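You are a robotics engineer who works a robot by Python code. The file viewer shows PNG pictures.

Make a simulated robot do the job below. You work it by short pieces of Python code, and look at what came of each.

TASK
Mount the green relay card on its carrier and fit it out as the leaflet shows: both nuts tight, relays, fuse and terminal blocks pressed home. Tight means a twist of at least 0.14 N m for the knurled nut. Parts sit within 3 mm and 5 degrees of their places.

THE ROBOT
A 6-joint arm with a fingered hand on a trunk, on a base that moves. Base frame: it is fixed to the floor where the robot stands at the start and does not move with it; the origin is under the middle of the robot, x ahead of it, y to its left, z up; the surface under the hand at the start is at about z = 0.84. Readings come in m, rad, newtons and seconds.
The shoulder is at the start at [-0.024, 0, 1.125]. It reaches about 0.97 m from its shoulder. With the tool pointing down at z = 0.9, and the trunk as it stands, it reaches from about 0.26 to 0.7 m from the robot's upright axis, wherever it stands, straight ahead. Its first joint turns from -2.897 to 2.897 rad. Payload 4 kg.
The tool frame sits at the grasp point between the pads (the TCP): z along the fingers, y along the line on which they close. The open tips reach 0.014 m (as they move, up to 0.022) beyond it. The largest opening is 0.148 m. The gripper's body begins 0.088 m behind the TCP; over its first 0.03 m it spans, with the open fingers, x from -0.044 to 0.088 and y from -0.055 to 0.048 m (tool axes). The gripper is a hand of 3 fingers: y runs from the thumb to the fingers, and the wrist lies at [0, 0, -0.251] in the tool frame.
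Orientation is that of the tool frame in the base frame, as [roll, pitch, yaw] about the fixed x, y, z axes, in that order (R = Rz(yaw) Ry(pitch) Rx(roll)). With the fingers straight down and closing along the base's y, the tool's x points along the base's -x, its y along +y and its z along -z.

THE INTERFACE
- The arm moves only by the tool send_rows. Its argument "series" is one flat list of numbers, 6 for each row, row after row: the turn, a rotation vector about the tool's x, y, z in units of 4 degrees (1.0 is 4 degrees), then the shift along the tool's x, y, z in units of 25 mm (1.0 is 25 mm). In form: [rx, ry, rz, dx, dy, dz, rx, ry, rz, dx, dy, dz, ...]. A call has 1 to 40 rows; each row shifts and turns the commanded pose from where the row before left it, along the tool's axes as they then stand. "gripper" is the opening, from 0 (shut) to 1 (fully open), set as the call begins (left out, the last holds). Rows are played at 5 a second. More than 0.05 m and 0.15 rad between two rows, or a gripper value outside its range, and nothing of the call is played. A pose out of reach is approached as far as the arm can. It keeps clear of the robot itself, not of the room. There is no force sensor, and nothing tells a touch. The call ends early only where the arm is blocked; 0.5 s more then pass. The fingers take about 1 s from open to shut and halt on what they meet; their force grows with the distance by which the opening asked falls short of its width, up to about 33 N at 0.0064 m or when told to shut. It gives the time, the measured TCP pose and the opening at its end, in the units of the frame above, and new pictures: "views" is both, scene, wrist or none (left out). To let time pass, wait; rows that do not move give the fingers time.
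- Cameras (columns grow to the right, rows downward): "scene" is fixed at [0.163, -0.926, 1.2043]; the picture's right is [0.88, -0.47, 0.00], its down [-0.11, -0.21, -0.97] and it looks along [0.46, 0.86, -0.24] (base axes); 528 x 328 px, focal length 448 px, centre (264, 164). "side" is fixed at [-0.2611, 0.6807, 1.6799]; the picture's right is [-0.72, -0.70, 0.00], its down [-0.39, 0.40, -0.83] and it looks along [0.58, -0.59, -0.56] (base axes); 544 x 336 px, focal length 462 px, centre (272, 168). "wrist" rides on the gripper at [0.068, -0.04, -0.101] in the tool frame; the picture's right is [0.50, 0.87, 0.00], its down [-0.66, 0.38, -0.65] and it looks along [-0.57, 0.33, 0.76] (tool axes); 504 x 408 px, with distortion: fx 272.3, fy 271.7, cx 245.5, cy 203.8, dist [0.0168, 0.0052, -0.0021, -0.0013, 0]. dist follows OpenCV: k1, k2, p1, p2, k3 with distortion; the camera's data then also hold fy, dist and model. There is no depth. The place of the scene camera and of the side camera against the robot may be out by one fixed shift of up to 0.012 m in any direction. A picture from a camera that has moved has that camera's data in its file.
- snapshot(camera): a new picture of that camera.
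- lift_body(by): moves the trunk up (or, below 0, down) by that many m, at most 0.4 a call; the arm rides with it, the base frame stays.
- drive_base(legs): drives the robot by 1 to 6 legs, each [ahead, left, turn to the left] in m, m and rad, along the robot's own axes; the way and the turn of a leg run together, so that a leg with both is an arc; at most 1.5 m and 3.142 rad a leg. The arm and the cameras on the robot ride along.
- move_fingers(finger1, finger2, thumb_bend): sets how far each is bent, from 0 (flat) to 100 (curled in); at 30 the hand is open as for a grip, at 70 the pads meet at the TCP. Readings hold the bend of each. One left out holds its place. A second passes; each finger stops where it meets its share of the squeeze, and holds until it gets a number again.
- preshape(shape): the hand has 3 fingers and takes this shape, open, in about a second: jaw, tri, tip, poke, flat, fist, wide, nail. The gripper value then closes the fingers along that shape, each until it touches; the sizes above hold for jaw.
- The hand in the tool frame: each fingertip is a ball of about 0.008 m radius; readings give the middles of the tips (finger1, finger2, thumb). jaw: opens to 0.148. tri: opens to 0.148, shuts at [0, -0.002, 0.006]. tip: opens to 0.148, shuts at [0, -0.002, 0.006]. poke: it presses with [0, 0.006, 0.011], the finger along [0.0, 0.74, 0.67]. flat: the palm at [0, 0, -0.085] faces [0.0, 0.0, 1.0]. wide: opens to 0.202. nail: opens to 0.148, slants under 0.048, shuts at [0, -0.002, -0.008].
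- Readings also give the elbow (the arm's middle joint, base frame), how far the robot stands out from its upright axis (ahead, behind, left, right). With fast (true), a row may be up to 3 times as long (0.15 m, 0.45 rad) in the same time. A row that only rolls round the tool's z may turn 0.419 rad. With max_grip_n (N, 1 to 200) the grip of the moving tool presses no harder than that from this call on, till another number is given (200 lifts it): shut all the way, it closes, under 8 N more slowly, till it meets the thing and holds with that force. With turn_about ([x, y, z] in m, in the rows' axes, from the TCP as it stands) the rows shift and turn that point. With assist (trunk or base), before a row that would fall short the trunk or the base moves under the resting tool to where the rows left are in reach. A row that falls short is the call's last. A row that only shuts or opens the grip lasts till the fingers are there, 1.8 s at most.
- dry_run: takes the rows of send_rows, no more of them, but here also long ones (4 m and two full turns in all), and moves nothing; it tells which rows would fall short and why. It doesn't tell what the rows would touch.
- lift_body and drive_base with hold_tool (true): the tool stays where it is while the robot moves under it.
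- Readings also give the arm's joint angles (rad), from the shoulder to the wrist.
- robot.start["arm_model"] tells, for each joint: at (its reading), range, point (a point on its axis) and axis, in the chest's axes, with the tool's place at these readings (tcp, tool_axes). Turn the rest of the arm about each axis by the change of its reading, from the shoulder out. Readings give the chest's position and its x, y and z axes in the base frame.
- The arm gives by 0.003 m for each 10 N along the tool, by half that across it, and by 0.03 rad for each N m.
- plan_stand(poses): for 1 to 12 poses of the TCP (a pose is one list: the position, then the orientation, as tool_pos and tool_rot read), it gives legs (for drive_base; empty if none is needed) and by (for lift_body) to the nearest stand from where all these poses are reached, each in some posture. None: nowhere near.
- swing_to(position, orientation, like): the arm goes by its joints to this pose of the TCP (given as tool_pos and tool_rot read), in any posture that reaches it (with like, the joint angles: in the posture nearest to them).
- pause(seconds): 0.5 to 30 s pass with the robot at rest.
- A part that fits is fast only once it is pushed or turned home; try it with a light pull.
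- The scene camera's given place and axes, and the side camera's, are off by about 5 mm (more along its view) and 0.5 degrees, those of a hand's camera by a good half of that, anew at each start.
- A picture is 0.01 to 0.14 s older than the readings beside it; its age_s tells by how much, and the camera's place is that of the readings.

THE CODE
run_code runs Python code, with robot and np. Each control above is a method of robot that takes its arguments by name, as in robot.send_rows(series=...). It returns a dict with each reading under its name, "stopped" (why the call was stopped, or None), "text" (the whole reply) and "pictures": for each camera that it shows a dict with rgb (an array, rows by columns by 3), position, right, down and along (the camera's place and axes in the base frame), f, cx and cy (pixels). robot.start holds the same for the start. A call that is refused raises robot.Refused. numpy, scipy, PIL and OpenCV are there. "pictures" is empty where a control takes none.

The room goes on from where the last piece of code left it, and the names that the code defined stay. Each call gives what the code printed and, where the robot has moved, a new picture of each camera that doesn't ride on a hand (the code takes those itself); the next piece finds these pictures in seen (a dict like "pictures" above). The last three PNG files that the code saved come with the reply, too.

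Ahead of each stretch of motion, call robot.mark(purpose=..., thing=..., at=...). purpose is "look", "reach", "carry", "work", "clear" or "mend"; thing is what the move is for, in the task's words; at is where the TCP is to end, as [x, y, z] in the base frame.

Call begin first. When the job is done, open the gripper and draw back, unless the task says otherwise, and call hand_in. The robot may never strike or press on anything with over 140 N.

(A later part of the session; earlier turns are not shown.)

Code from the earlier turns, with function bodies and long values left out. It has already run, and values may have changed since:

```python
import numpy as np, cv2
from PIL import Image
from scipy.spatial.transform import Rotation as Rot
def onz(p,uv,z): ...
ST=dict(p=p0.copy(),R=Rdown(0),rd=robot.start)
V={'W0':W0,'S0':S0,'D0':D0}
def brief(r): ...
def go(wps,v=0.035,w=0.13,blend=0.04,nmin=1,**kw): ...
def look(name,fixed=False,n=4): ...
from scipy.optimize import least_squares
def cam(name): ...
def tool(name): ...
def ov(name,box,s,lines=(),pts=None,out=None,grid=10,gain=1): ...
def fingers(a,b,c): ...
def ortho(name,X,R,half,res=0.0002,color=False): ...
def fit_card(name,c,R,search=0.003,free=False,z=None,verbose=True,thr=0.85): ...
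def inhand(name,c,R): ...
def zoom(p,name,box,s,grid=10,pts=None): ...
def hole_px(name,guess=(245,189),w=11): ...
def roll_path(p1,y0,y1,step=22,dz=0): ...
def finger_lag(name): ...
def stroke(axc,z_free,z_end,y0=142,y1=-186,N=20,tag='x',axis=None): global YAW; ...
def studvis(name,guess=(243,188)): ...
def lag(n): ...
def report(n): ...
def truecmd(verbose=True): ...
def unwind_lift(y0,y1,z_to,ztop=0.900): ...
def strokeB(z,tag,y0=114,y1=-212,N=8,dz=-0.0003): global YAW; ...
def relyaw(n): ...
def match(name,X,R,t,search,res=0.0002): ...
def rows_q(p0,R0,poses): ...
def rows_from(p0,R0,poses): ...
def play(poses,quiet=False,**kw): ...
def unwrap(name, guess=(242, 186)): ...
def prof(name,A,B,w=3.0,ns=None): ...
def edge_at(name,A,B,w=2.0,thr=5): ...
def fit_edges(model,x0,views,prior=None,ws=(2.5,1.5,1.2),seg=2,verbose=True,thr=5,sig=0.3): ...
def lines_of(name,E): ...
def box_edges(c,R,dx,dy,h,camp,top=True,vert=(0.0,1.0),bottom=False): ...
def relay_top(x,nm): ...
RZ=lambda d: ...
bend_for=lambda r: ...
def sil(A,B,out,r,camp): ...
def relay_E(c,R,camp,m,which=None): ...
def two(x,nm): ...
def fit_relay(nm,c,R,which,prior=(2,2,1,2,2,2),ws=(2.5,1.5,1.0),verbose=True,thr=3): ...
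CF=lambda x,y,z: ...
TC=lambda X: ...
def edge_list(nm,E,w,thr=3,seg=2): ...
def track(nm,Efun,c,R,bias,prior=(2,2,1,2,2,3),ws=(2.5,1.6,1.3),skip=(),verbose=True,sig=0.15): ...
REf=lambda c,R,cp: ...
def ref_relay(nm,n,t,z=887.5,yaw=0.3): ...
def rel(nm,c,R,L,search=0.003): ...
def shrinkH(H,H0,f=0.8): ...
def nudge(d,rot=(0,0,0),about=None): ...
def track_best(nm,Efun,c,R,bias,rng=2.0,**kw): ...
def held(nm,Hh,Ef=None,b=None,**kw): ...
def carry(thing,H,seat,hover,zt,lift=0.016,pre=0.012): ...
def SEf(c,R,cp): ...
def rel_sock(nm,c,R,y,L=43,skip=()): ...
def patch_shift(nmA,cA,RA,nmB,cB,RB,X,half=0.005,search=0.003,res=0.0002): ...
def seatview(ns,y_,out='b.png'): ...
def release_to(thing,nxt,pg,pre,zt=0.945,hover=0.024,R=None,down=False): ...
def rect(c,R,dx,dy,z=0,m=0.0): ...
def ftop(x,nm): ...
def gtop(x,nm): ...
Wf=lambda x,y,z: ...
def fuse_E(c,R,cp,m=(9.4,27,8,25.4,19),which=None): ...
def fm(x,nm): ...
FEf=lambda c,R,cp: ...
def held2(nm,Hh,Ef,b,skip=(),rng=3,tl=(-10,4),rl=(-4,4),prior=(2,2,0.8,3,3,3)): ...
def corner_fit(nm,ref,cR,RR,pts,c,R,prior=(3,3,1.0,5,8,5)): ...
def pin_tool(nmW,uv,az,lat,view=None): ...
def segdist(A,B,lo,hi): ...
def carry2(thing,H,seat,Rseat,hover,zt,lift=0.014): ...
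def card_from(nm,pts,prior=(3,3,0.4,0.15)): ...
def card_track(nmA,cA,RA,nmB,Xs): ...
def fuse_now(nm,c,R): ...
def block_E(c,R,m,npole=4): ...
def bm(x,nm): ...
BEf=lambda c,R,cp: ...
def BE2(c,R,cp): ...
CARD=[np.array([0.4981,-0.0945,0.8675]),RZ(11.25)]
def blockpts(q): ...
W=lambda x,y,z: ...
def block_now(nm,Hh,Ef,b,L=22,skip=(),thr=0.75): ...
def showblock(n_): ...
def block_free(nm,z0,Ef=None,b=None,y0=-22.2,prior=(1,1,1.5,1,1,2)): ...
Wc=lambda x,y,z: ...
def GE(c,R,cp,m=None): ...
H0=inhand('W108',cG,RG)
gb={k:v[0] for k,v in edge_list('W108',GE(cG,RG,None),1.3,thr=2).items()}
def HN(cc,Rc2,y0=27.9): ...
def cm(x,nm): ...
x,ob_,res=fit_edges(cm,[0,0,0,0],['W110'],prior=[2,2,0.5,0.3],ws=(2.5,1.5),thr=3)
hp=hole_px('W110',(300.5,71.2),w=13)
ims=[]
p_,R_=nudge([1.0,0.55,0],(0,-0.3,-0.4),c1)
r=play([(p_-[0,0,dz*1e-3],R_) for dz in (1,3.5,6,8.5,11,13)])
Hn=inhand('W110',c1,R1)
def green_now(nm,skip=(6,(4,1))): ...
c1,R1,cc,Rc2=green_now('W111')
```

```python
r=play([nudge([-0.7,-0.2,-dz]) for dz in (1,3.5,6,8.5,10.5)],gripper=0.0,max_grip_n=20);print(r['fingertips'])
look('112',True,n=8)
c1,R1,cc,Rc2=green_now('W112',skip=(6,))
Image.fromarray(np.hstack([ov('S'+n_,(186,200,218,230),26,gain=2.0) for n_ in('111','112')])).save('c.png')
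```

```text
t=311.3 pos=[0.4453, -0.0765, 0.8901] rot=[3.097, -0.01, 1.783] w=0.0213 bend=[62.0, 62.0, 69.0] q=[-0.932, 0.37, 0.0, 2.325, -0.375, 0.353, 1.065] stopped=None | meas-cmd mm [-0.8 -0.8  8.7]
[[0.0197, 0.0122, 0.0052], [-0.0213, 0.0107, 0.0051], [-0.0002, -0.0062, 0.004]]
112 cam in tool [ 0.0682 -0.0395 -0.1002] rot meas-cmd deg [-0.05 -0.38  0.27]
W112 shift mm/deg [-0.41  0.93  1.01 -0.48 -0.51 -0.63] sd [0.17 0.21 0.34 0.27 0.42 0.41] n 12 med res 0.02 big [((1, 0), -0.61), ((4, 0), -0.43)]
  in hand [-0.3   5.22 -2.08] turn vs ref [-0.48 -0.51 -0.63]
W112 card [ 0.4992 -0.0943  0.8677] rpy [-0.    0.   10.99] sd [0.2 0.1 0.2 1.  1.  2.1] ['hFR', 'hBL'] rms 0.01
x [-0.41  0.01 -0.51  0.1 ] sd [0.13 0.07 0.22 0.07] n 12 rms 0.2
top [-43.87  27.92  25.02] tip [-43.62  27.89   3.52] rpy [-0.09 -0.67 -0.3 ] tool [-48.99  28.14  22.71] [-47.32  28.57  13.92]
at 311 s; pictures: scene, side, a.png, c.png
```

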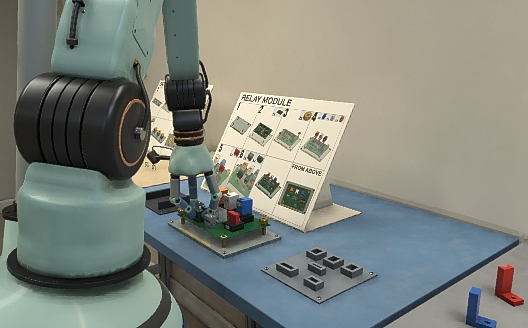

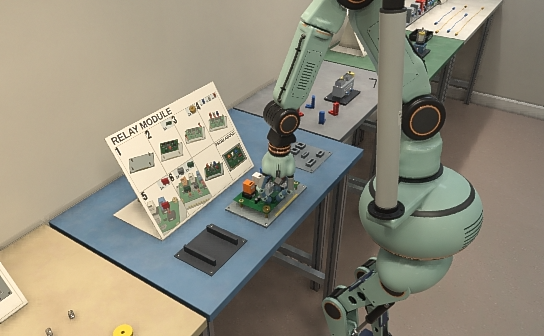

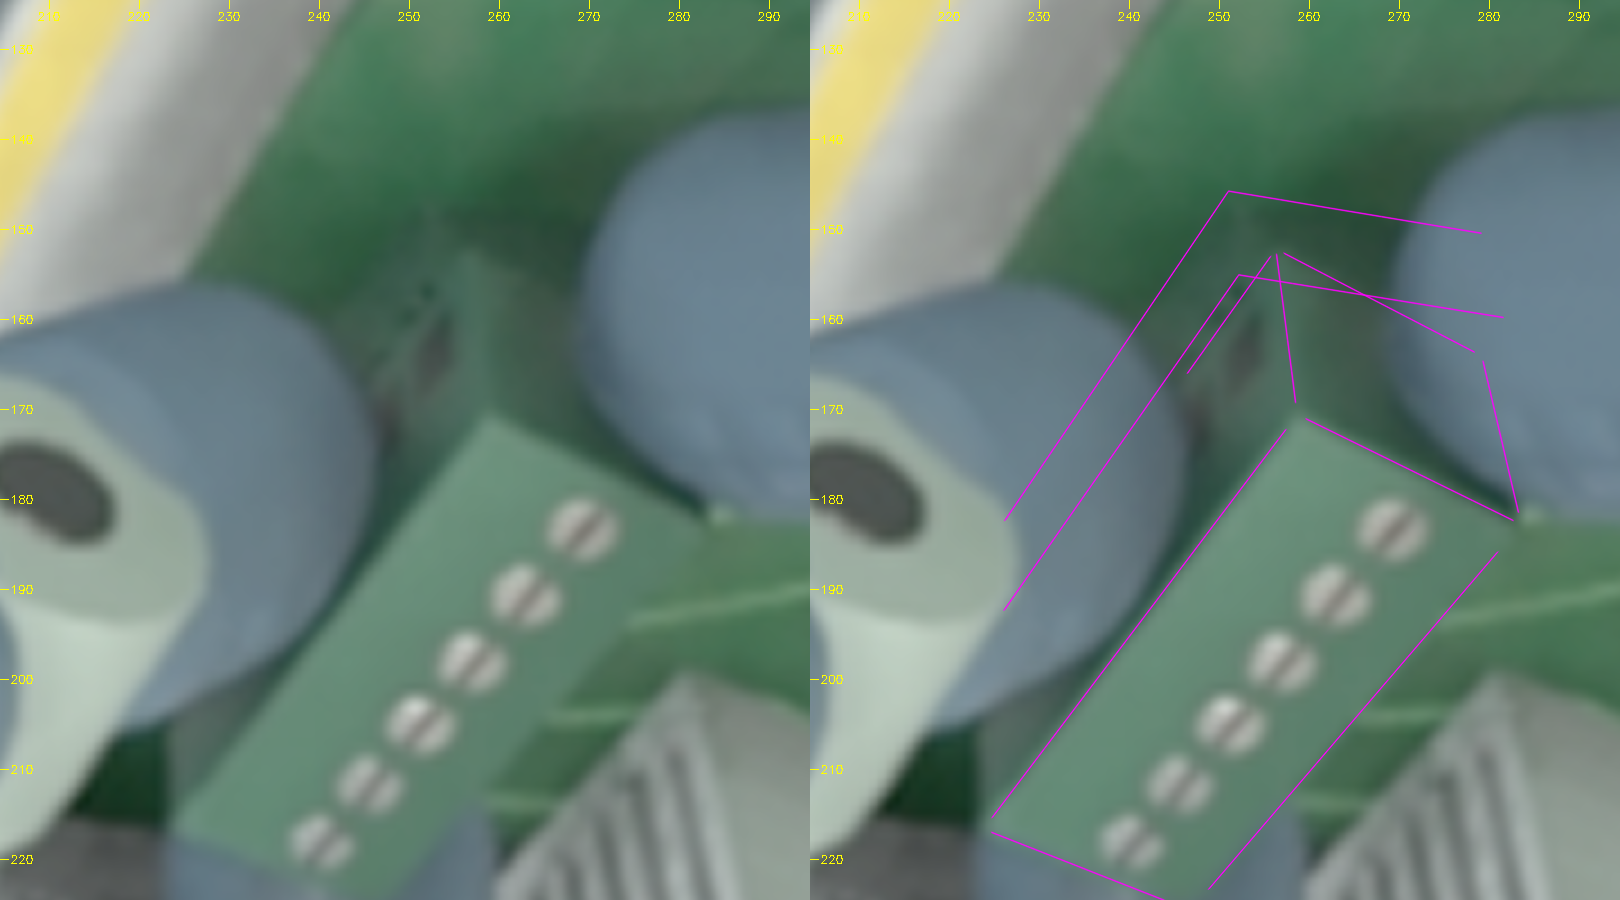

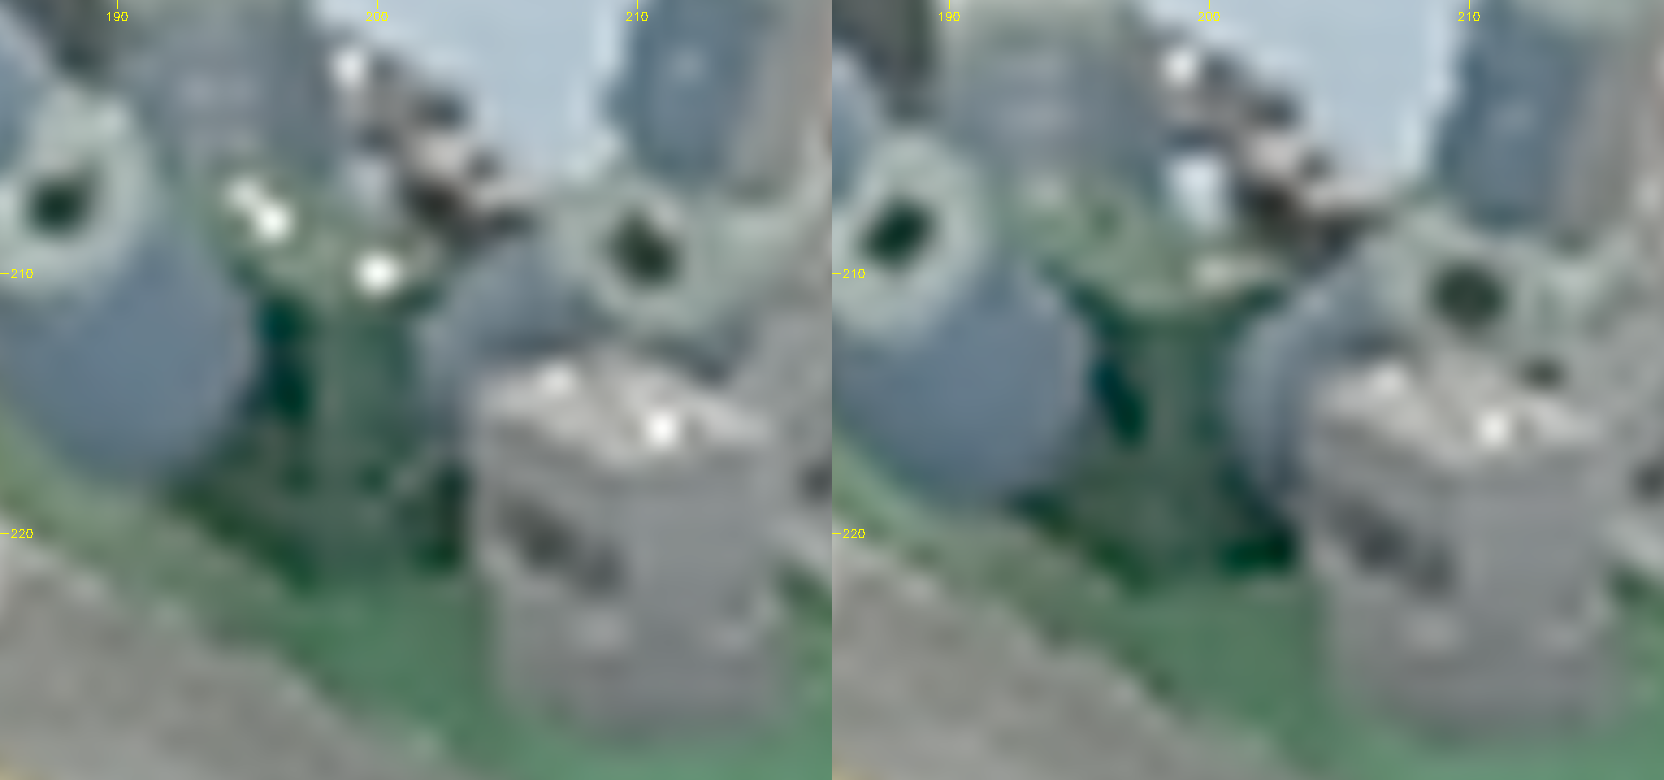

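```python
import inspect
print(TC(ST['p']), brief(ST['rd']))
robot.mark(purpose="work",thing="green terminal block (press home)",at=list(map(float,nudge([0,0,-2.5])[0])))
play([nudge([0,0,-2.5])])
look('113',True)
g113=green_now('W113',skip=(6,))
print(ST['rd']['fingertips'])
```

```text
[-47.32  28.57  13.92] t=311.3 pos=[0.4453, -0.0765, 0.8901] rot=[3.097, -0.01, 1.783] w=0.0213 bend=[62.0, 62.0, 69.0] q=[-0.932, 0.37, 0.0, 2.325, -0.375, 0.353, 1.065] stopped=None
t=311.7 pos=[0.4452, -0.0762, 0.8896] rot=[3.096, -0.011, 1.784] w=0.0222 bend=[62.0, 62.0, 69.0] q=[-0.934, 0.374, 0.0, 2.323, -0.379, 0.353, 1.07] stopped=None | meas-cmd mm [-0.9 -0.5 10.7]
113 cam in tool [ 0.0689 -0.0401 -0.101 ] rot meas-cmd deg [-0.04 -0.35  0.18]
W113 shift mm/deg [ 0.33 -0.07 -0.36  0.91 -0.09  1.35] sd [0.22 0.19 0.33 0.39 1.   0.71] n 8 med res 0.05 big [((3, 1), 1.1)]
  in hand [-1.82  2.72  0.31] turn vs ref [ 0.91 -0.09  1.35]
W113 card [ 0.4987 -0.094   0.8676] rpy [-0.    0.   11.03] sd [0.2 0.1 0.2 1.  1.  2.1] ['hFR', 'hBL'] rms 0.01
x [-0.4   0.02 -0.53  0.11] sd [0.12 0.07 0.21 0.07] n 12 rms 0.19
top [-46.15  26.56  22.07] tip [-46.06  27.04   0.57] rpy [ 1.28 -0.27  1.65] tool [-48.91  28.33  22.28] [-47.32  28.59  11.42]
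[[0.0196, 0.0123, 0.0043], [-0.0206, 0.0114, 0.0049], [0.0005, -0.0066, 0.0027]]
at 312 s; pictures: scene, side, a.png
```

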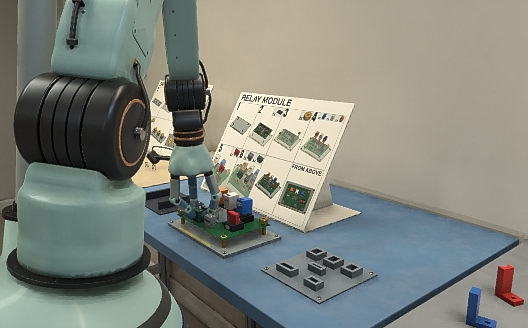

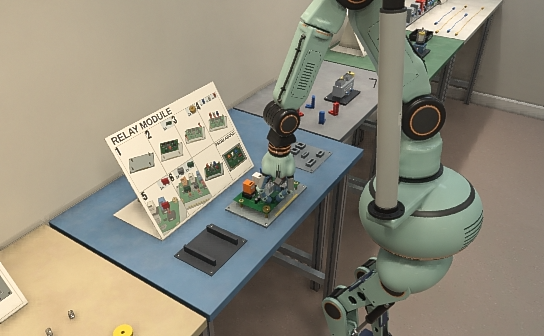

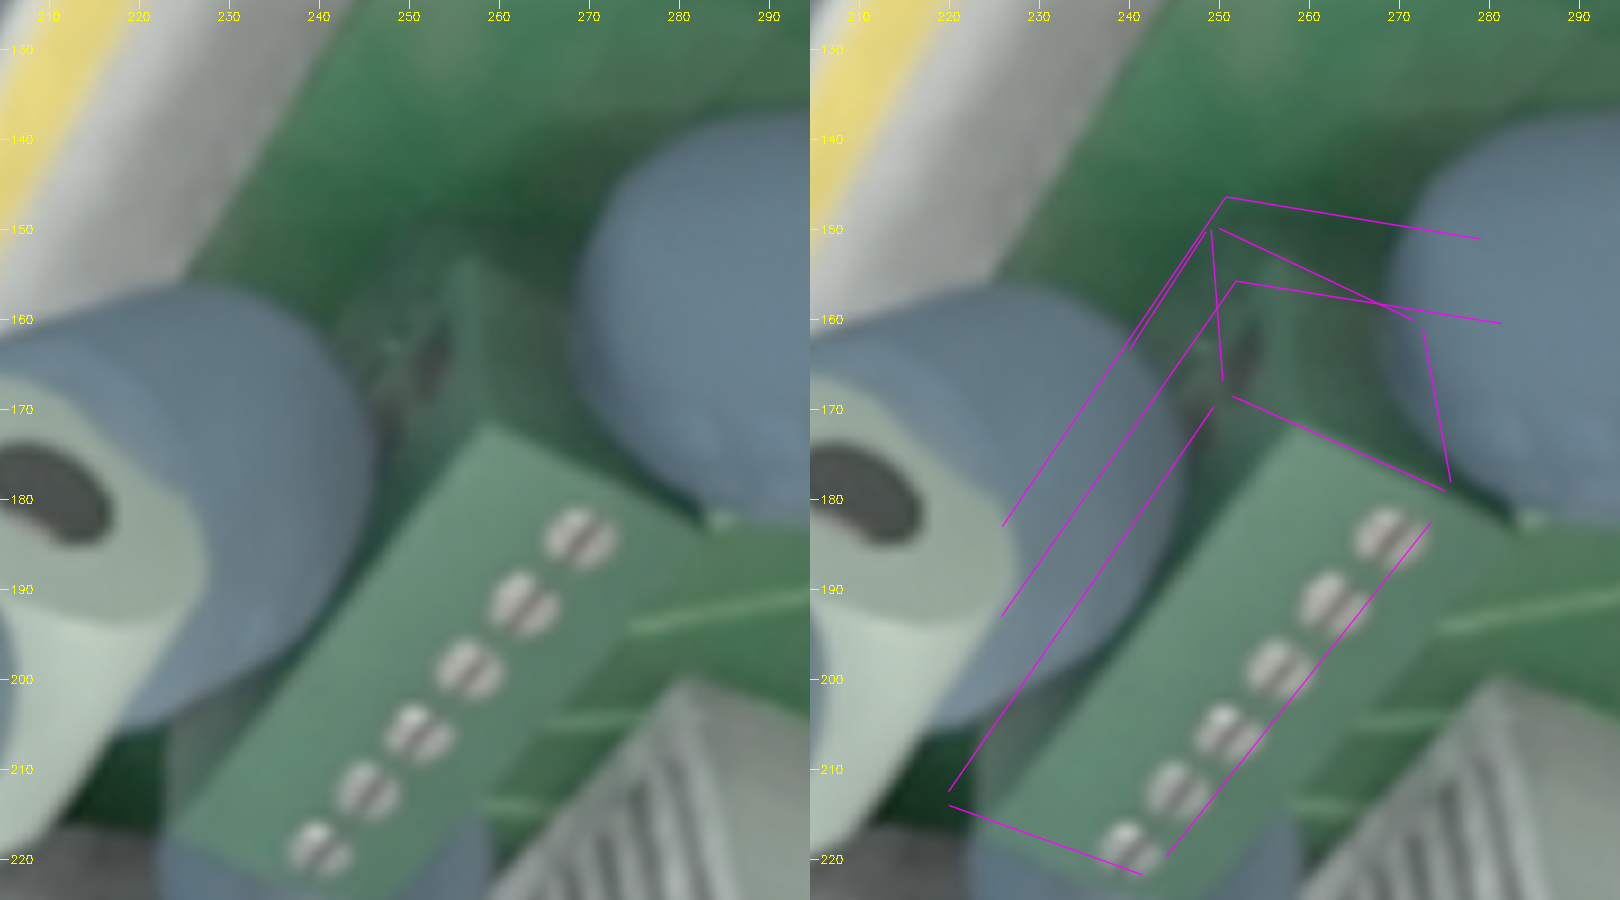

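```python
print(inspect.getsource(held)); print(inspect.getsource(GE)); print(Hn)
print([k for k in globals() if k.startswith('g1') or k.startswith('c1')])
Image.fromarray(np.hstack([ov('W111',(205,125,305,235),6,gain=1.7),ov('W112',(205,125,305,235),6,gain=1.7),ov('W113',(205,125,305,235),6,gain=1.7)])).save('a.png')
```

```text
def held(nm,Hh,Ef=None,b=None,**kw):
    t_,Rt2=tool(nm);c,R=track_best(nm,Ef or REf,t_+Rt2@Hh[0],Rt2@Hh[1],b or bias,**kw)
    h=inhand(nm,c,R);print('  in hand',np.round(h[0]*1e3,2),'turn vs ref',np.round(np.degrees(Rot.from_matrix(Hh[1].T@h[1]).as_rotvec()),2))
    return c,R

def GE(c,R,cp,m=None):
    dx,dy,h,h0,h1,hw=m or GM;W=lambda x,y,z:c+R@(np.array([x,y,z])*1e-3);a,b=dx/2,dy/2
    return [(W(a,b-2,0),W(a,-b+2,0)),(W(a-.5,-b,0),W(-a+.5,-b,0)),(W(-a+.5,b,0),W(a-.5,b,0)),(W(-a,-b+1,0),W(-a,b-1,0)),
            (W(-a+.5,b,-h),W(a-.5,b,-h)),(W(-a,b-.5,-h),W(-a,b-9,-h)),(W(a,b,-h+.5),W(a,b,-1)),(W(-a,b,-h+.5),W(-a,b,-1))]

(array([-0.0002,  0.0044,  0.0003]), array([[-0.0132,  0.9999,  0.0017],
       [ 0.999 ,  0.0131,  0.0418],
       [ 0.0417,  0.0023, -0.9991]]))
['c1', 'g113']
at 312 s; pictures: a.png
```

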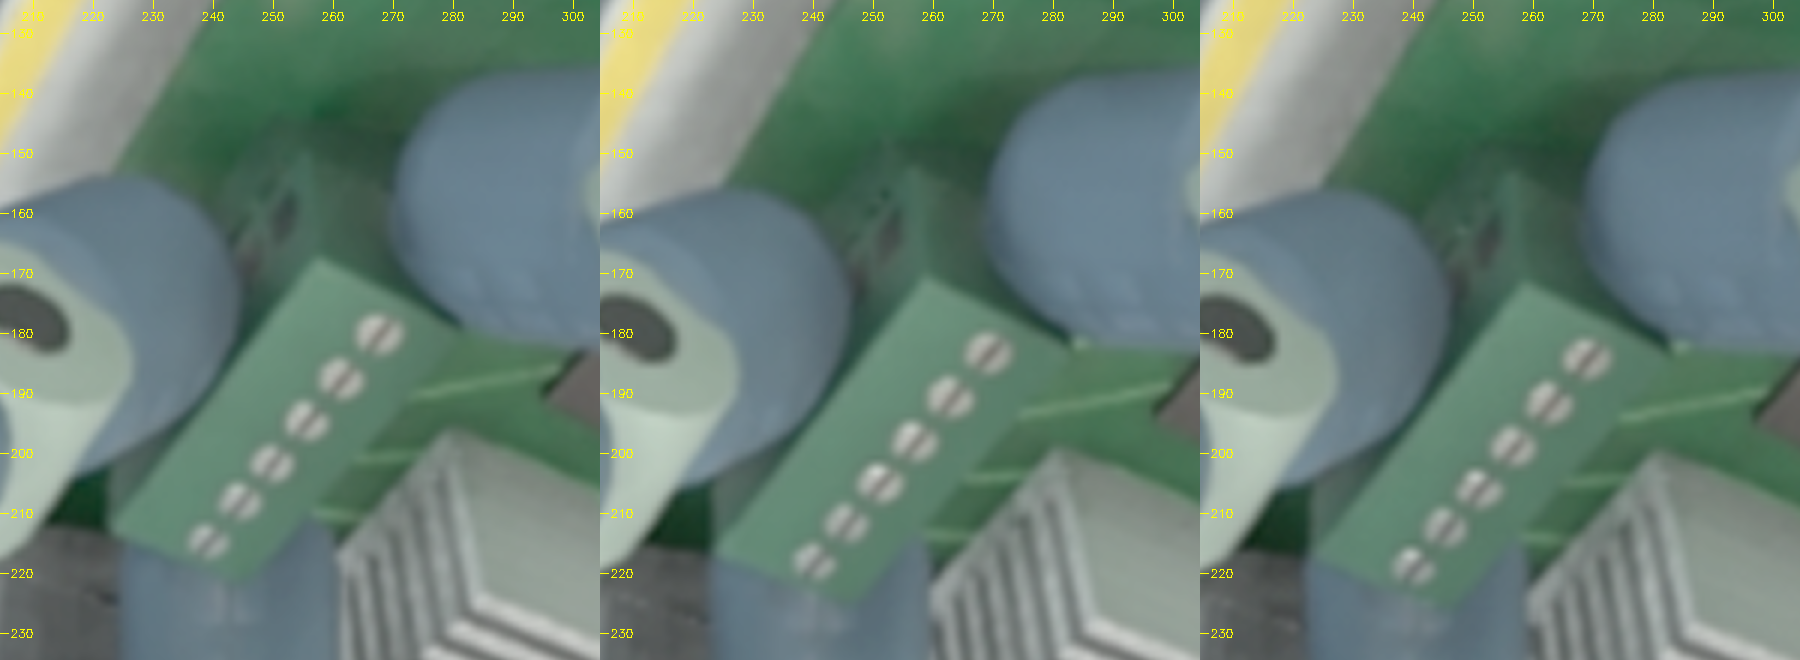

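```python
def green_at(nm,c0=(-43.9,27.9,25.0),skip=(6,)):
    c,R=track_best(nm,GE,CF(*c0),CARD[1],gb,rng=2.0,prior=(2,2,1.5,3,3,3),skip=skip)
    cc,Rc2,ob=fit_card(nm,CARD[0],CARD[1],0.003,z=0.8675,thr=0.75)
    def cm(x,nm):
        cc_,R_=cc+Rc2@(np.array(x[:3])*1e-3),Rc2@RZ(x[3]);Wc=lambda a,b,c:cc_+R_@(np.array([a,b,c])*1e-3)
        return [(Wc(-60,40,0),Wc(-60,64,0)),(Wc(-30,90,0),Wc(5,90,0)),(Wc(10,90,0),Wc(55,90,0)),(Wc(-60,-85,0),Wc(-60,-60,0)),(Wc(-57,-90,0),Wc(-35,-90,0)),(Wc(60,86,0),Wc(60,72,0))]
    x,_,_=fit_edges(cm,[0,0,0,0],[nm],prior=[2,2,0.5,0.3],ws=(2.5,1.5),thr=3)
    cc,Rc2=cc+Rc2@(x[:3]*1e-3),Rc2@RZ(x[3])
    print('top',np.round(Rc2.T@(c-cc)*1e3,2),'rpy',np.round(Rot.from_matrix(Rc2.T@R).as_euler('xyz',degrees=True),2),'tool',np.round(Rc2.T@(tool(nm)[0]-cc)*1e3,2))
    return c,R,cc,Rc2
ims=[]
for nm in ('W112','W113'):
    c,R,cc,Rc2=green_at(nm)
    ims.append(ov(nm,(205,125,305,235),8,lines=lines_of(nm,GE(c,R,None)+HN(cc,Rc2)[:4]),gain=1.7))
Image.fromarray(np.hstack(ims)).save('a.png')
```

```text
W112 shift mm/deg [-0.1  -0.33 -0.23 -0.05 -0.65 -0.55] sd [0.17 0.2  0.34 0.28 0.42 0.41] n 12 med res 0.04 big [((1, 0), -0.56)]
W112 card [ 0.4992 -0.0943  0.8677] rpy [-0.    0.   10.99] sd [0.2 0.1 0.2 1.  1.  2.1] ['hFR', 'hBL'] rms 0.01
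x [-0.41  0.01 -0.51  0.1 ] sd [0.13 0.07 0.22 0.07] n 12 rms 0.2
top [-43.93  28.01  25.16] rpy [-0.05 -0.65 -0.4 ] tool [-48.99  28.14  22.71]
W113 shift mm/deg [-0.01  0.14  0.3   0.13 -0.05 -0.23] sd [0.18 0.21 0.34 0.31 0.73 0.44] n 9 med res 0.03 big []
W113 card [ 0.4987 -0.094   0.8676] rpy [-0.    0.   11.03] sd [0.2 0.1 0.2 1.  1.  2.1] ['hFR', 'hBL'] rms 0.01
x [-0.4   0.02 -0.53  0.11] sd [0.12 0.07 0.21 0.07] n 12 rms 0.19
top [-44.02  28.15  25.37] rpy [ 0.13 -0.05 -0.12] tool [-48.91  28.33  22.28]
at 312 s; pictures: a.png
```

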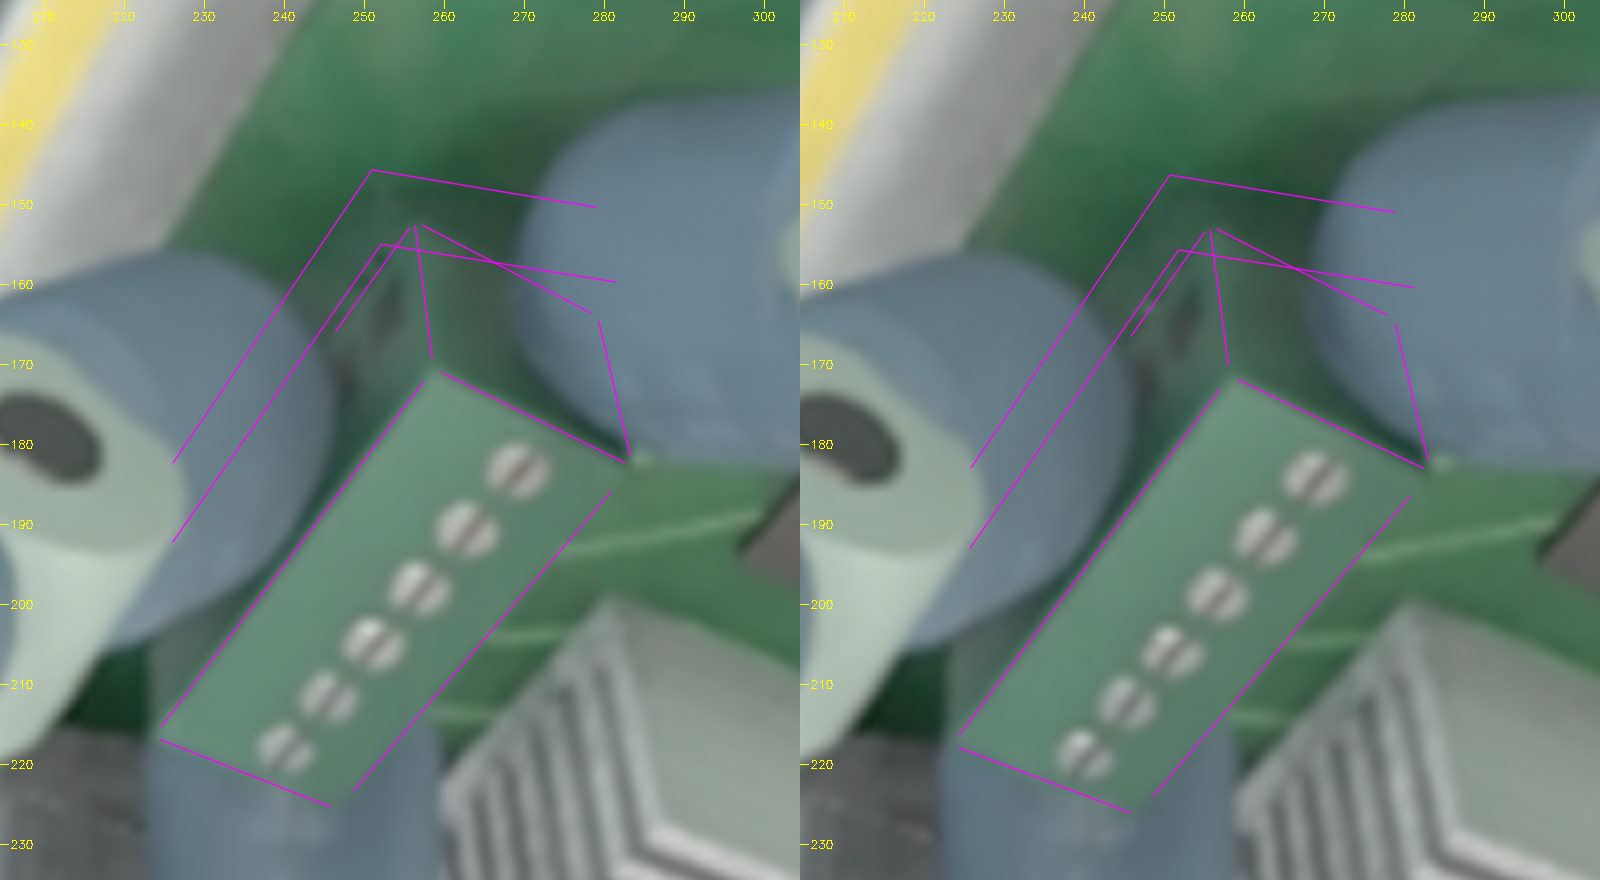

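```python
robot.mark(purpose="work",thing="green terminal block (light pull)",at=list(map(float,nudge([-0.8,0,14.8])[0])))
play([nudge([-0.3,0,5]),nudge([-0.6,0,10]),nudge([-0.8,0,13]),nudge([-0.8,0,14.8])])
look('114',True)
c,R,cc,Rc2=green_at('W114')
print(TC(ST['p']),ST['rd']['fingertips'])
Image.fromarray(np.hstack([ov('W114',(205,125,305,235),8,gain=1.7),ov('W114',(205,125,305,235),8,lines=lines_of('W114',GE(c,R,None)+HN(cc,Rc2)[:4]),gain=1.7)])).save('a.png')
```

```text
t=312.8 pos=[0.4447, -0.0763, 0.8911] rot=[3.106, -0.007, 1.786] w=0.0207 bend=[62.0, 62.0, 69.0] q=[-0.93, 0.365, 0.0, 2.323, -0.349, 0.365, 1.037] stopped=None | meas-cmd mm [-0.7 -0.4 -2.6]
114 cam in tool [ 0.069  -0.0409 -0.1012] rot meas-cmd deg [-0.24  0.18  0.22]
W114 shift mm/deg [-0.25  0.22  0.3   0.45 -0.31 -0.38] sd [0.16 0.21 0.37 0.36 0.45 0.52] n 9 med res 0.03 big [((1, 0), -0.55)]
W114 card [ 0.4988 -0.0945  0.8675] rpy [-0.    0.   11.06] sd [0.2 0.1 0.2 1.  1.  2. ] ['hFR', 'hBL'] rms 0.0
x [-0.34  0.01 -0.62  0.07] sd [0.12 0.07 0.18 0.07] n 12 rms 0.13
top [-44.11  28.44  25.9 ] rpy [ 0.45 -0.31 -0.26] tool [-48.85  28.49  24.45]
[-48.09  28.55  26.2 ] [[0.0197, 0.0117, 0.004], [-0.0204, 0.0103, 0.0052], [0.0, -0.0072, 0.004]]
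at 313 s; pictures: scene, side, a.png
```

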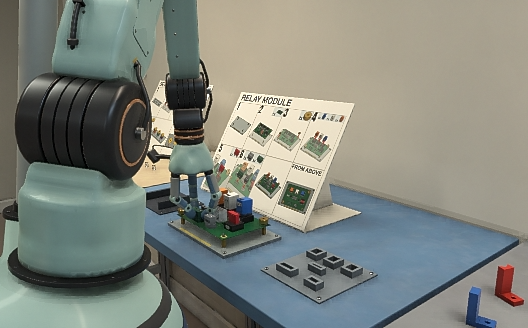

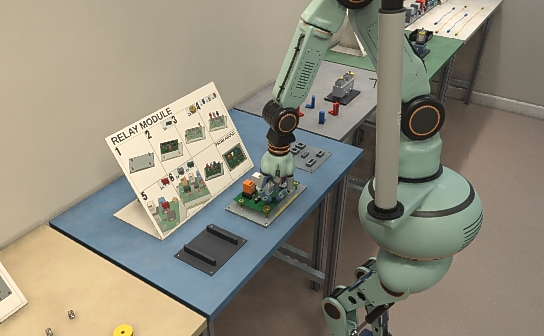

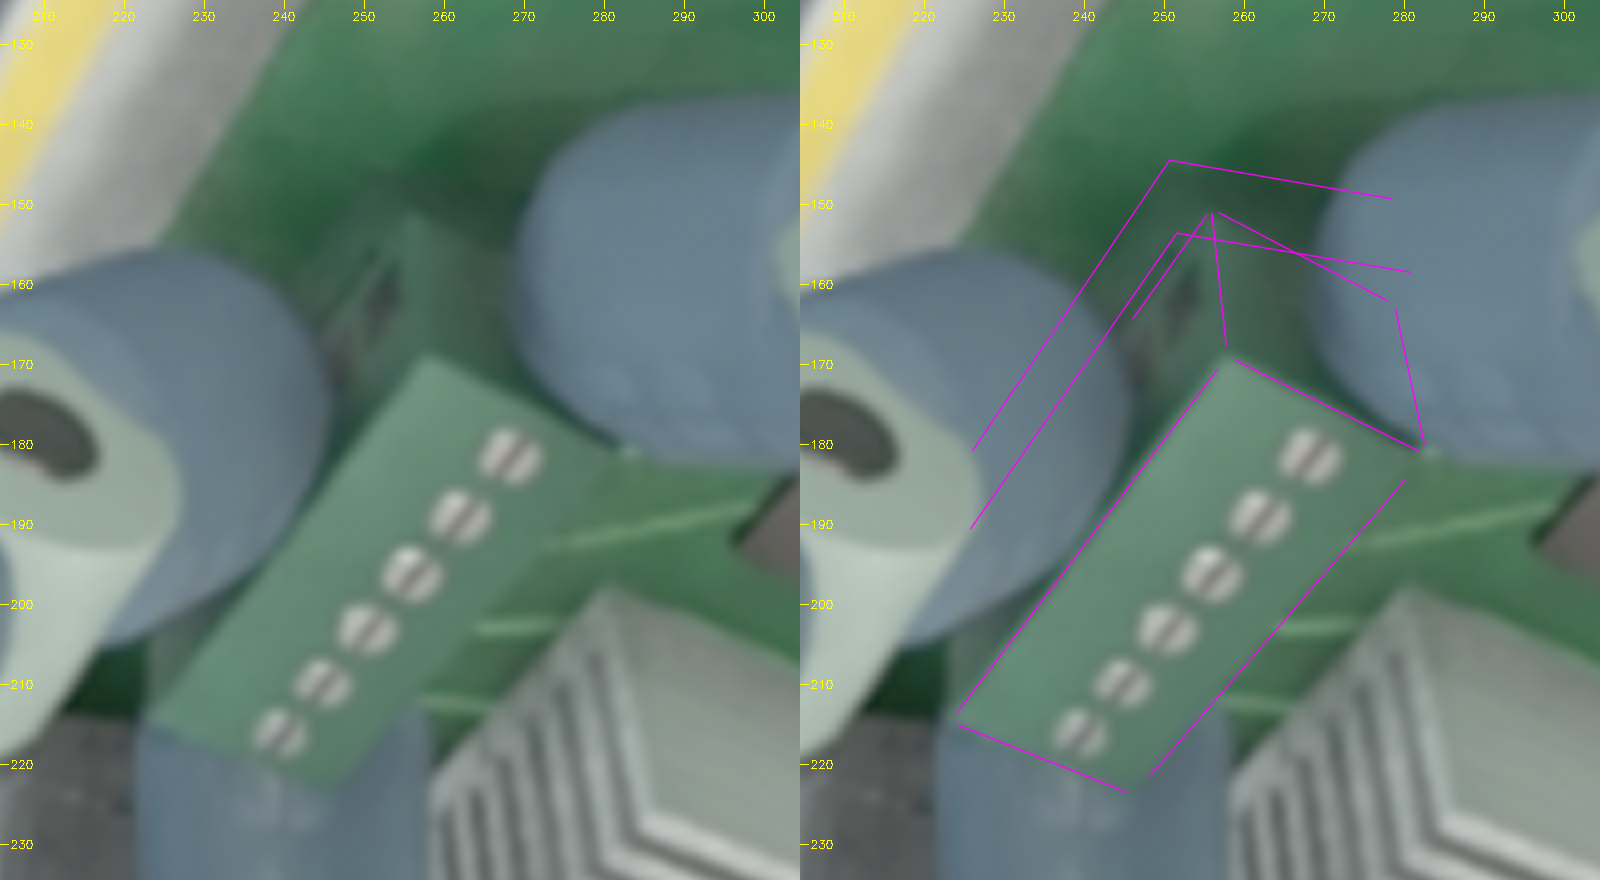

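```python
import cv2
def up(nm,box,s=8):
    im=np.asarray(V[nm]['rgb'],dtype=np.float32)
    g=im.mean(2)
    x0,y0,x1,y1=box
    return cv2.resize(g[y0:y1,x0:x1],None,fx=s,fy=s,interpolation=cv2.INTER_CUBIC)
def shift(a,b,box,m=5,s=8):
    x0,y0,x1,y1=box
    t=up(a,box,s);I=up(b,(x0-m,y0-m,x1+m,y1+m),s)
    r=cv2.matchTemplate(I,t,cv2.TM_CCOEFF_NORMED);_,v,_,l=cv2.minMaxLoc(r)
    return np.round(np.array(l)/s-m,2),round(v,3)
for a,b in (('W111','W112'),('W112','W113'),('W113','W114')):
    print(a,b,'screws',shift(a,b,(244,180,274,212)),'heat sink',shift(a,b,(268,197,295,228)))
```

```text
W111 W112 screws (array([1.38, 3.25]), 0.976) heat sink (array([1.75, 3.5 ]), 0.972)
W112 W113 screws (array([-0.12,  0.88]), 0.99) heat sink (array([-0.12,  0.75]), 0.994)
W113 W114 screws (array([-0.62, -2.62]), 0.965) heat sink (array([-0.38, -1.62]), 0.987)
at 313 s; pictures: none, as the robot has not moved
```

```python
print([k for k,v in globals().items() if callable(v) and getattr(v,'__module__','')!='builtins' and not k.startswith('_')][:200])
print(V['W114'].keys())
Image.fromarray(np.hstack([ov('W113',(60,0,460,408),2,gain=1.5),ov('W114',(60,0,460,408),2,gain=1.5)])).save('a.png')
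```

```text
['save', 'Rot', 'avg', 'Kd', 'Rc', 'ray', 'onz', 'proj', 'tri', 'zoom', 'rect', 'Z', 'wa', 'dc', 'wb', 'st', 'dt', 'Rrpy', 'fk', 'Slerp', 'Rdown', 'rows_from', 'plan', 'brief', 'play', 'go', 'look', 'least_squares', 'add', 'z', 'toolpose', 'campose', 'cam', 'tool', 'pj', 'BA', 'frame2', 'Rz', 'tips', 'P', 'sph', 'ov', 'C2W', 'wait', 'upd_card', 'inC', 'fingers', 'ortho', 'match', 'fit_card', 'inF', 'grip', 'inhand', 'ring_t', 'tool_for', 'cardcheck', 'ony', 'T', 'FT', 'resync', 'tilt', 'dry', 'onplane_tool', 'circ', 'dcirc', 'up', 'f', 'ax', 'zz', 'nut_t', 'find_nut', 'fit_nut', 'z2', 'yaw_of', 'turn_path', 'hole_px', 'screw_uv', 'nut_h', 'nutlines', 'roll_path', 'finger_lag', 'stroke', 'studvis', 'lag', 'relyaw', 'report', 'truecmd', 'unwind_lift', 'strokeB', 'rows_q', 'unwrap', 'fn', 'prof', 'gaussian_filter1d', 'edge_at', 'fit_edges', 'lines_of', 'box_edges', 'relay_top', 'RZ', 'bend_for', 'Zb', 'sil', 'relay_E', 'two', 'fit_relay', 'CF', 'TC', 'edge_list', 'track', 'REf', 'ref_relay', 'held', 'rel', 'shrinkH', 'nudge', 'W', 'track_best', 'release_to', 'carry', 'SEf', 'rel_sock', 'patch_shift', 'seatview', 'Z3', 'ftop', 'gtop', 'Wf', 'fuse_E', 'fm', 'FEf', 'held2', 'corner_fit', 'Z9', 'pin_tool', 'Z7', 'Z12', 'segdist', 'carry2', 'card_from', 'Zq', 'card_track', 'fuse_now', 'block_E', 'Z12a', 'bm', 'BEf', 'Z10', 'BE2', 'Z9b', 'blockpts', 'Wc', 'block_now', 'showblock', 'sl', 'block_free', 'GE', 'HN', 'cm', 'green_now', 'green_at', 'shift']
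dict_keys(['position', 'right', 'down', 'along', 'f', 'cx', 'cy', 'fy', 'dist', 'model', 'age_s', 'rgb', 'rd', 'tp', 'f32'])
at 313 s; pictures: a.png
```

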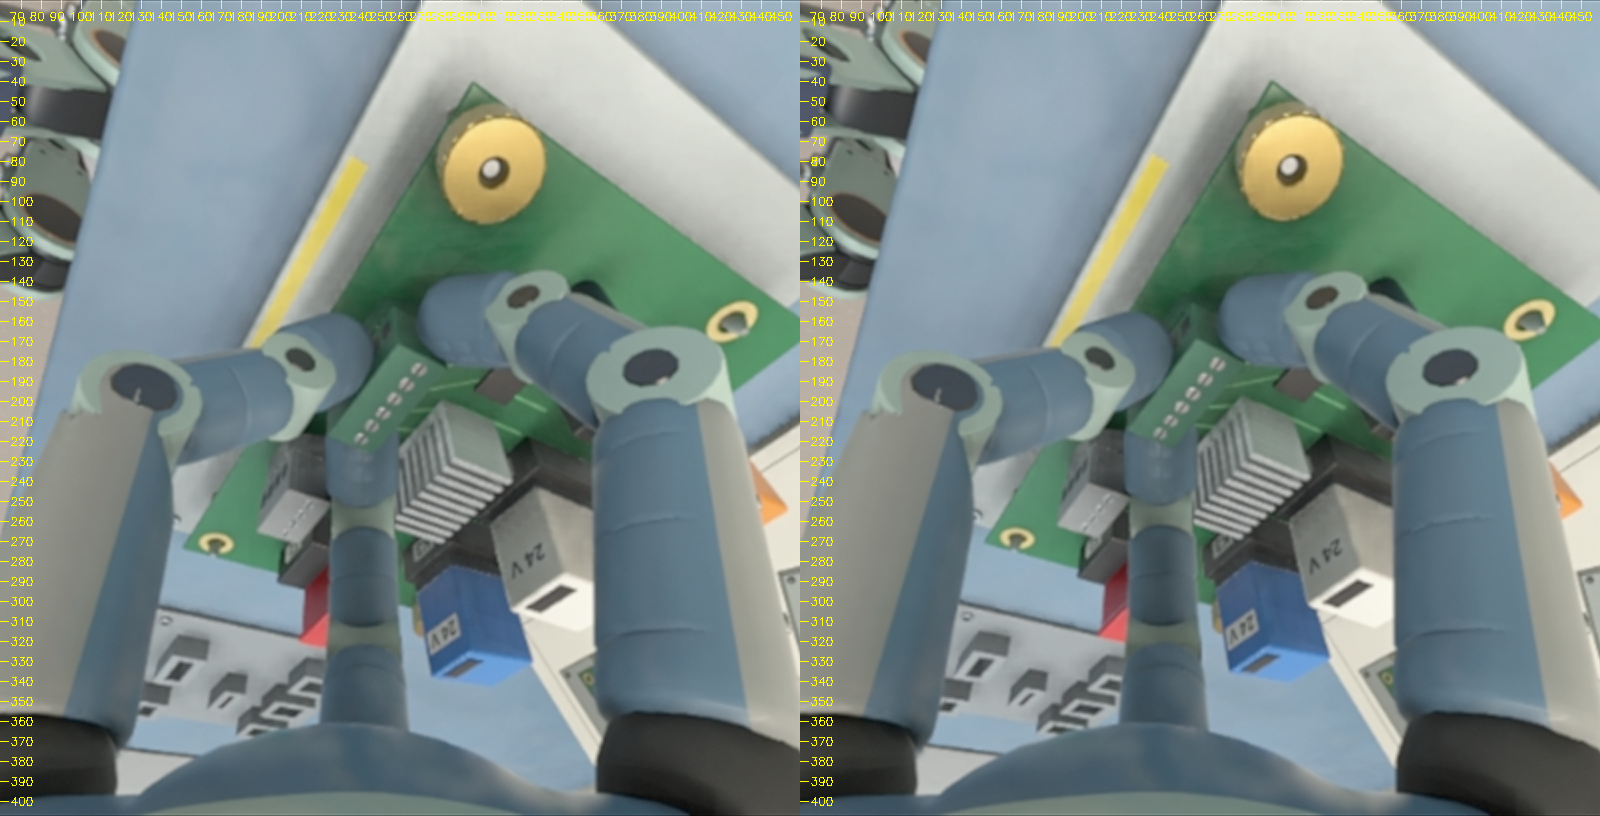

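```python
def cam_of(nm):
    p=V[nm];R=np.array([p['right'],p['down'],p['along']]).T
    K=np.array([[p['f'],0,p['cx']],[0,p['fy'],p['cy']],[0,0,1.]]);return np.array(p['position']),R,K,np.array(p['dist'],float)
def backp(nm,uv,z):
    c,R,K,d=cam_of(nm);n=cv2.undistortPoints(np.array([[uv]],float),K,d)[0,0];v=R@[n[0],n[1],1]
    zz_=0.8675+z*1e-3;return c+v*(zz_-c[2])/v[2]
def fwd(c,R,K,d,X):
    x=R.T@(X-c);return cv2.projectPoints(x[None,None],np.zeros(3),np.zeros(3),K,d)[0][0,0]
def lk(a,b,uv,w):
    A=np.asarray(V[a]['f32'],np.float32);B=np.asarray(V[b]['f32'],np.float32)
    if A.ndim==3: A=A.mean(2);B=B.mean(2)
    A=cv2.GaussianBlur(A,(0,0),0.8);B=cv2.GaussianBlur(B,(0,0),0.8)
    from scipy.ndimage import map_coordinates
    yy,xx=np.mgrid[-w:w+1,-w:w+1].astype(float)
    t=map_coordinates(A,[yy+uv[1],xx+uv[0]],order=3)
    def res(x): return (x[2]*map_coordinates(B,[yy*(1+x[4])+uv[1]+x[1],xx*(1+x[4])+uv[0]+x[0]],order=3)+x[3]-t).ravel()
    best=min((least_squares(res,[0,s0,1,0,0],x_scale=[1,1,.1,10,.02]) for s0 in (-2,0,2)),key=lambda r:r.cost)
    return best.x[:2]
PT=[((297,44),0,6),((305,85),9,9),((427,160),0,12),((168,271),0,8),((154,272),0,5),((282,203),20,5),((300,240),20,7),((324,278),35,9),((283,315),40,9),((335,298),47.5,9),((237,82),-22,7),((213,258),25,6)]
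for a,b in (('W110','W113'),('W111','W113'),('W112','W113'),('W113','W114')):
    if a not in V: continue
    X=[backp(a,uv,z) for uv,z,w in PT];U=[np.array(uv)+lk(a,b,uv,w) for uv,z,w in PT]
    c,R,K,d=cam_of(b)
    def res(x): return np.concatenate([fwd(c+x[:3]*1e-3,Rot.from_rotvec(np.radians(x[3:])).as_matrix()@R,K,d,Xi)-u for Xi,u in zip(X,U)]+[x*0.05])
    r=least_squares(res,np.zeros(6),loss='soft_l1',f_scale=0.15);x=r.x
    c2,R2=c+x[:3]*1e-3,Rot.from_rotvec(np.radians(x[3:])).as_matrix()@R
    out=[]
    for uv in ((268,184),(256,199),(245,213),(259,172)):
        Xs=backp(a,uv,25);u=np.array(uv)+lk(a,b,uv,4)
        e=u-fwd(c2,R2,K,d,Xs);g=fwd(c2,R2,K,d,Xs+[0,0,1e-3])-fwd(c2,R2,K,d,Xs)
        out.append((np.round(e,2),round(float(e@g/(g@g)),2)))
    print(a,b,np.round(x,2),'res',np.round(np.median(np.abs(r.fun[:-6])),2),out)
```

```text
W110 W113 [11.14 -4.65 29.03  1.64  5.41  0.52] res 0.66 [(array([ 0.37, 12.15]), 12.35), (array([ 0.4 , 10.65]), 10.47), (array([ 0.42, 10.66]), 10.14), (array([0.05, 1.56]), 1.66)]
W111 W113 [ 4.43  0.84  2.93  0.13  1.09 -0.14] res 0.44 [(array([-0.09, -0.5 ]), -0.38), (array([ 0.04, -0.48]), -0.35), (array([-0.03,  0.2 ]), 0.15), (array([ 0.05, -1.73]), -1.31)]
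W112 W113 [ 0.88 -0.85 -0.23  0.05  0.1   0.09] res 0.09 [(array([0.04, 0.57]), 0.41), (array([-0.12,  0.4 ]), 0.27), (array([ 0.09, -0.26]), -0.18), (array([0.09, 0.17]), 0.13)]
W113 W114 [ 0.34  0.27 -0.49 -0.03 -0.46  0.03] res 0.19 [(array([ 0.42, -0.21]), -0.11), (array([ 0.22, -0.3 ]), -0.2), (array([ 0.2 , -0.42]), -0.3), (array([ 0.3 , -0.41]), -0.27)]
at 313 s; pictures: none, as the robot has not moved
```

```python
robot.mark(purpose="clear",thing="green terminal block",at=list(map(float,CF(-49,28.4,60))))
play([nudge([-0.6,-0.2,-2.2])])
fingers(bend_for(28),bend_for(28),bend_for(13.5))
look('115',True)
print(TC(ST['p']))
Image.fromarray(np.hstack([ov('W115',(185,115,325,275),6,gain=1.6)])).save('a.png')
```

```text
t=313.1 pos=[0.4445, -0.0763, 0.8907] rot=[3.105, -0.006, 1.783] w=0.0208 bend=[62.0, 62.0, 69.0] q=[-0.932, 0.365, 0.0, 2.325, -0.354, 0.361, 1.044] stopped=None | meas-cmd mm [-0.3 -0.1 -0.8]
t=314.4 pos=[0.445, -0.0765, 0.8915] rot=[3.105, -0.006, 1.783] w=0.0208 bend=[59.0, 60.0, 67.0] q=[-0.932, 0.363, 0.0, 2.327, -0.353, 0.363, 1.044] stopped=None 
 tips [[0.0251, 0.0154, 0.0054], [-0.0244, 0.012, 0.0052], [0.0008, -0.0109, 0.0043]] | meas-cmd mm [ 0.2 -0.3  0. ]
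115 cam in tool [ 0.0676 -0.0396 -0.1012] rot meas-cmd deg [-0.15 -0.02  0.3 ]
[-48.7   28.37  23.97]
at 314 s; pictures: scene, side, a.png
```

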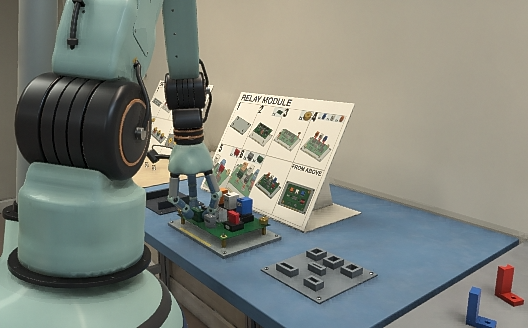

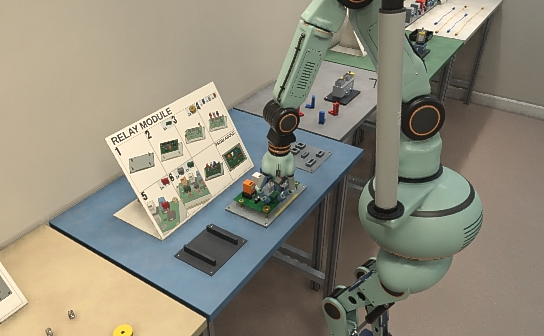

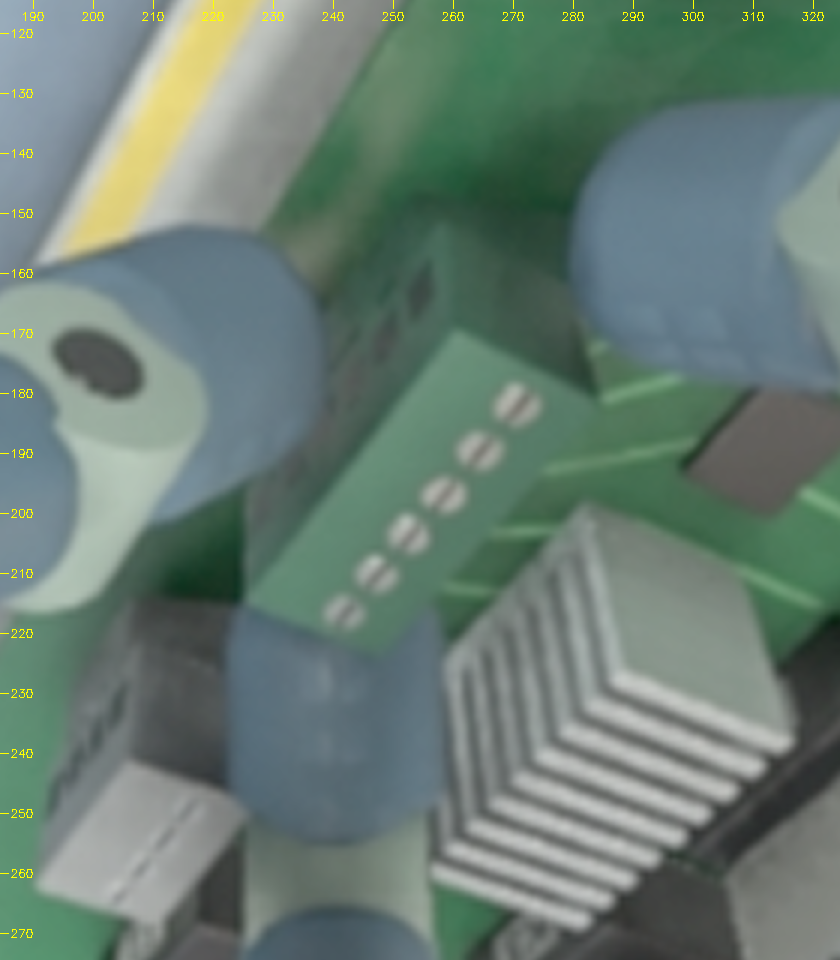

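```python
pE=CF(-70,35,135)
robot.mark(purpose="clear",thing="relay card",at=list(map(float,pE)))
play([nudge([0,0,5]),nudge([0,0,14]),nudge([0,0,26]),nudge([-1,0,40]),nudge([-2,0.5,52])])
print(TC(ST['p']))
go([(pE,None)],v=0.02,gripper=1.0)
look('116',True,n=6)
Image.fromarray(ov('W116',(0,0,504,408),3,gain=1.3)).save('a.png')
Image.fromarray(ov('S116',(150,170,300,270),8,gain=1.3)).save('b.png')
Image.fromarray(ov('D116',(210,150,330,240),10,gain=1.3)).save('c.png')
```

```text
t=315.8 pos=[0.4418, -0.0759, 0.9433] rot=[3.105, -0.006, 1.785] w=0.0227 bend=[59.0, 59.0, 67.0] q=[-0.953, 0.225, 0.0, 2.313, -0.258, 0.51, 0.958] stopped=None | meas-cmd mm [-0.9  0.2 -0.1]
[-50.72  28.89  75.94]
t=317.4 pos=[0.4227, -0.0725, 1.0036] rot=[3.105, -0.006, 1.783] w=0.1474 bend=[30.0, 30.0, 30.0] q=[-1.023, 0.079, 0.0, 2.286, -0.209, 0.688, 0.965] stopped=None | meas-cmd mm [0.1 1.3 1.1]
116 cam in tool [ 0.0686 -0.0405 -0.1002] rot meas-cmd deg [-0.04  0.11  0.33]
at 317 s; pictures: scene, side, a.png, b.png, c.png
```

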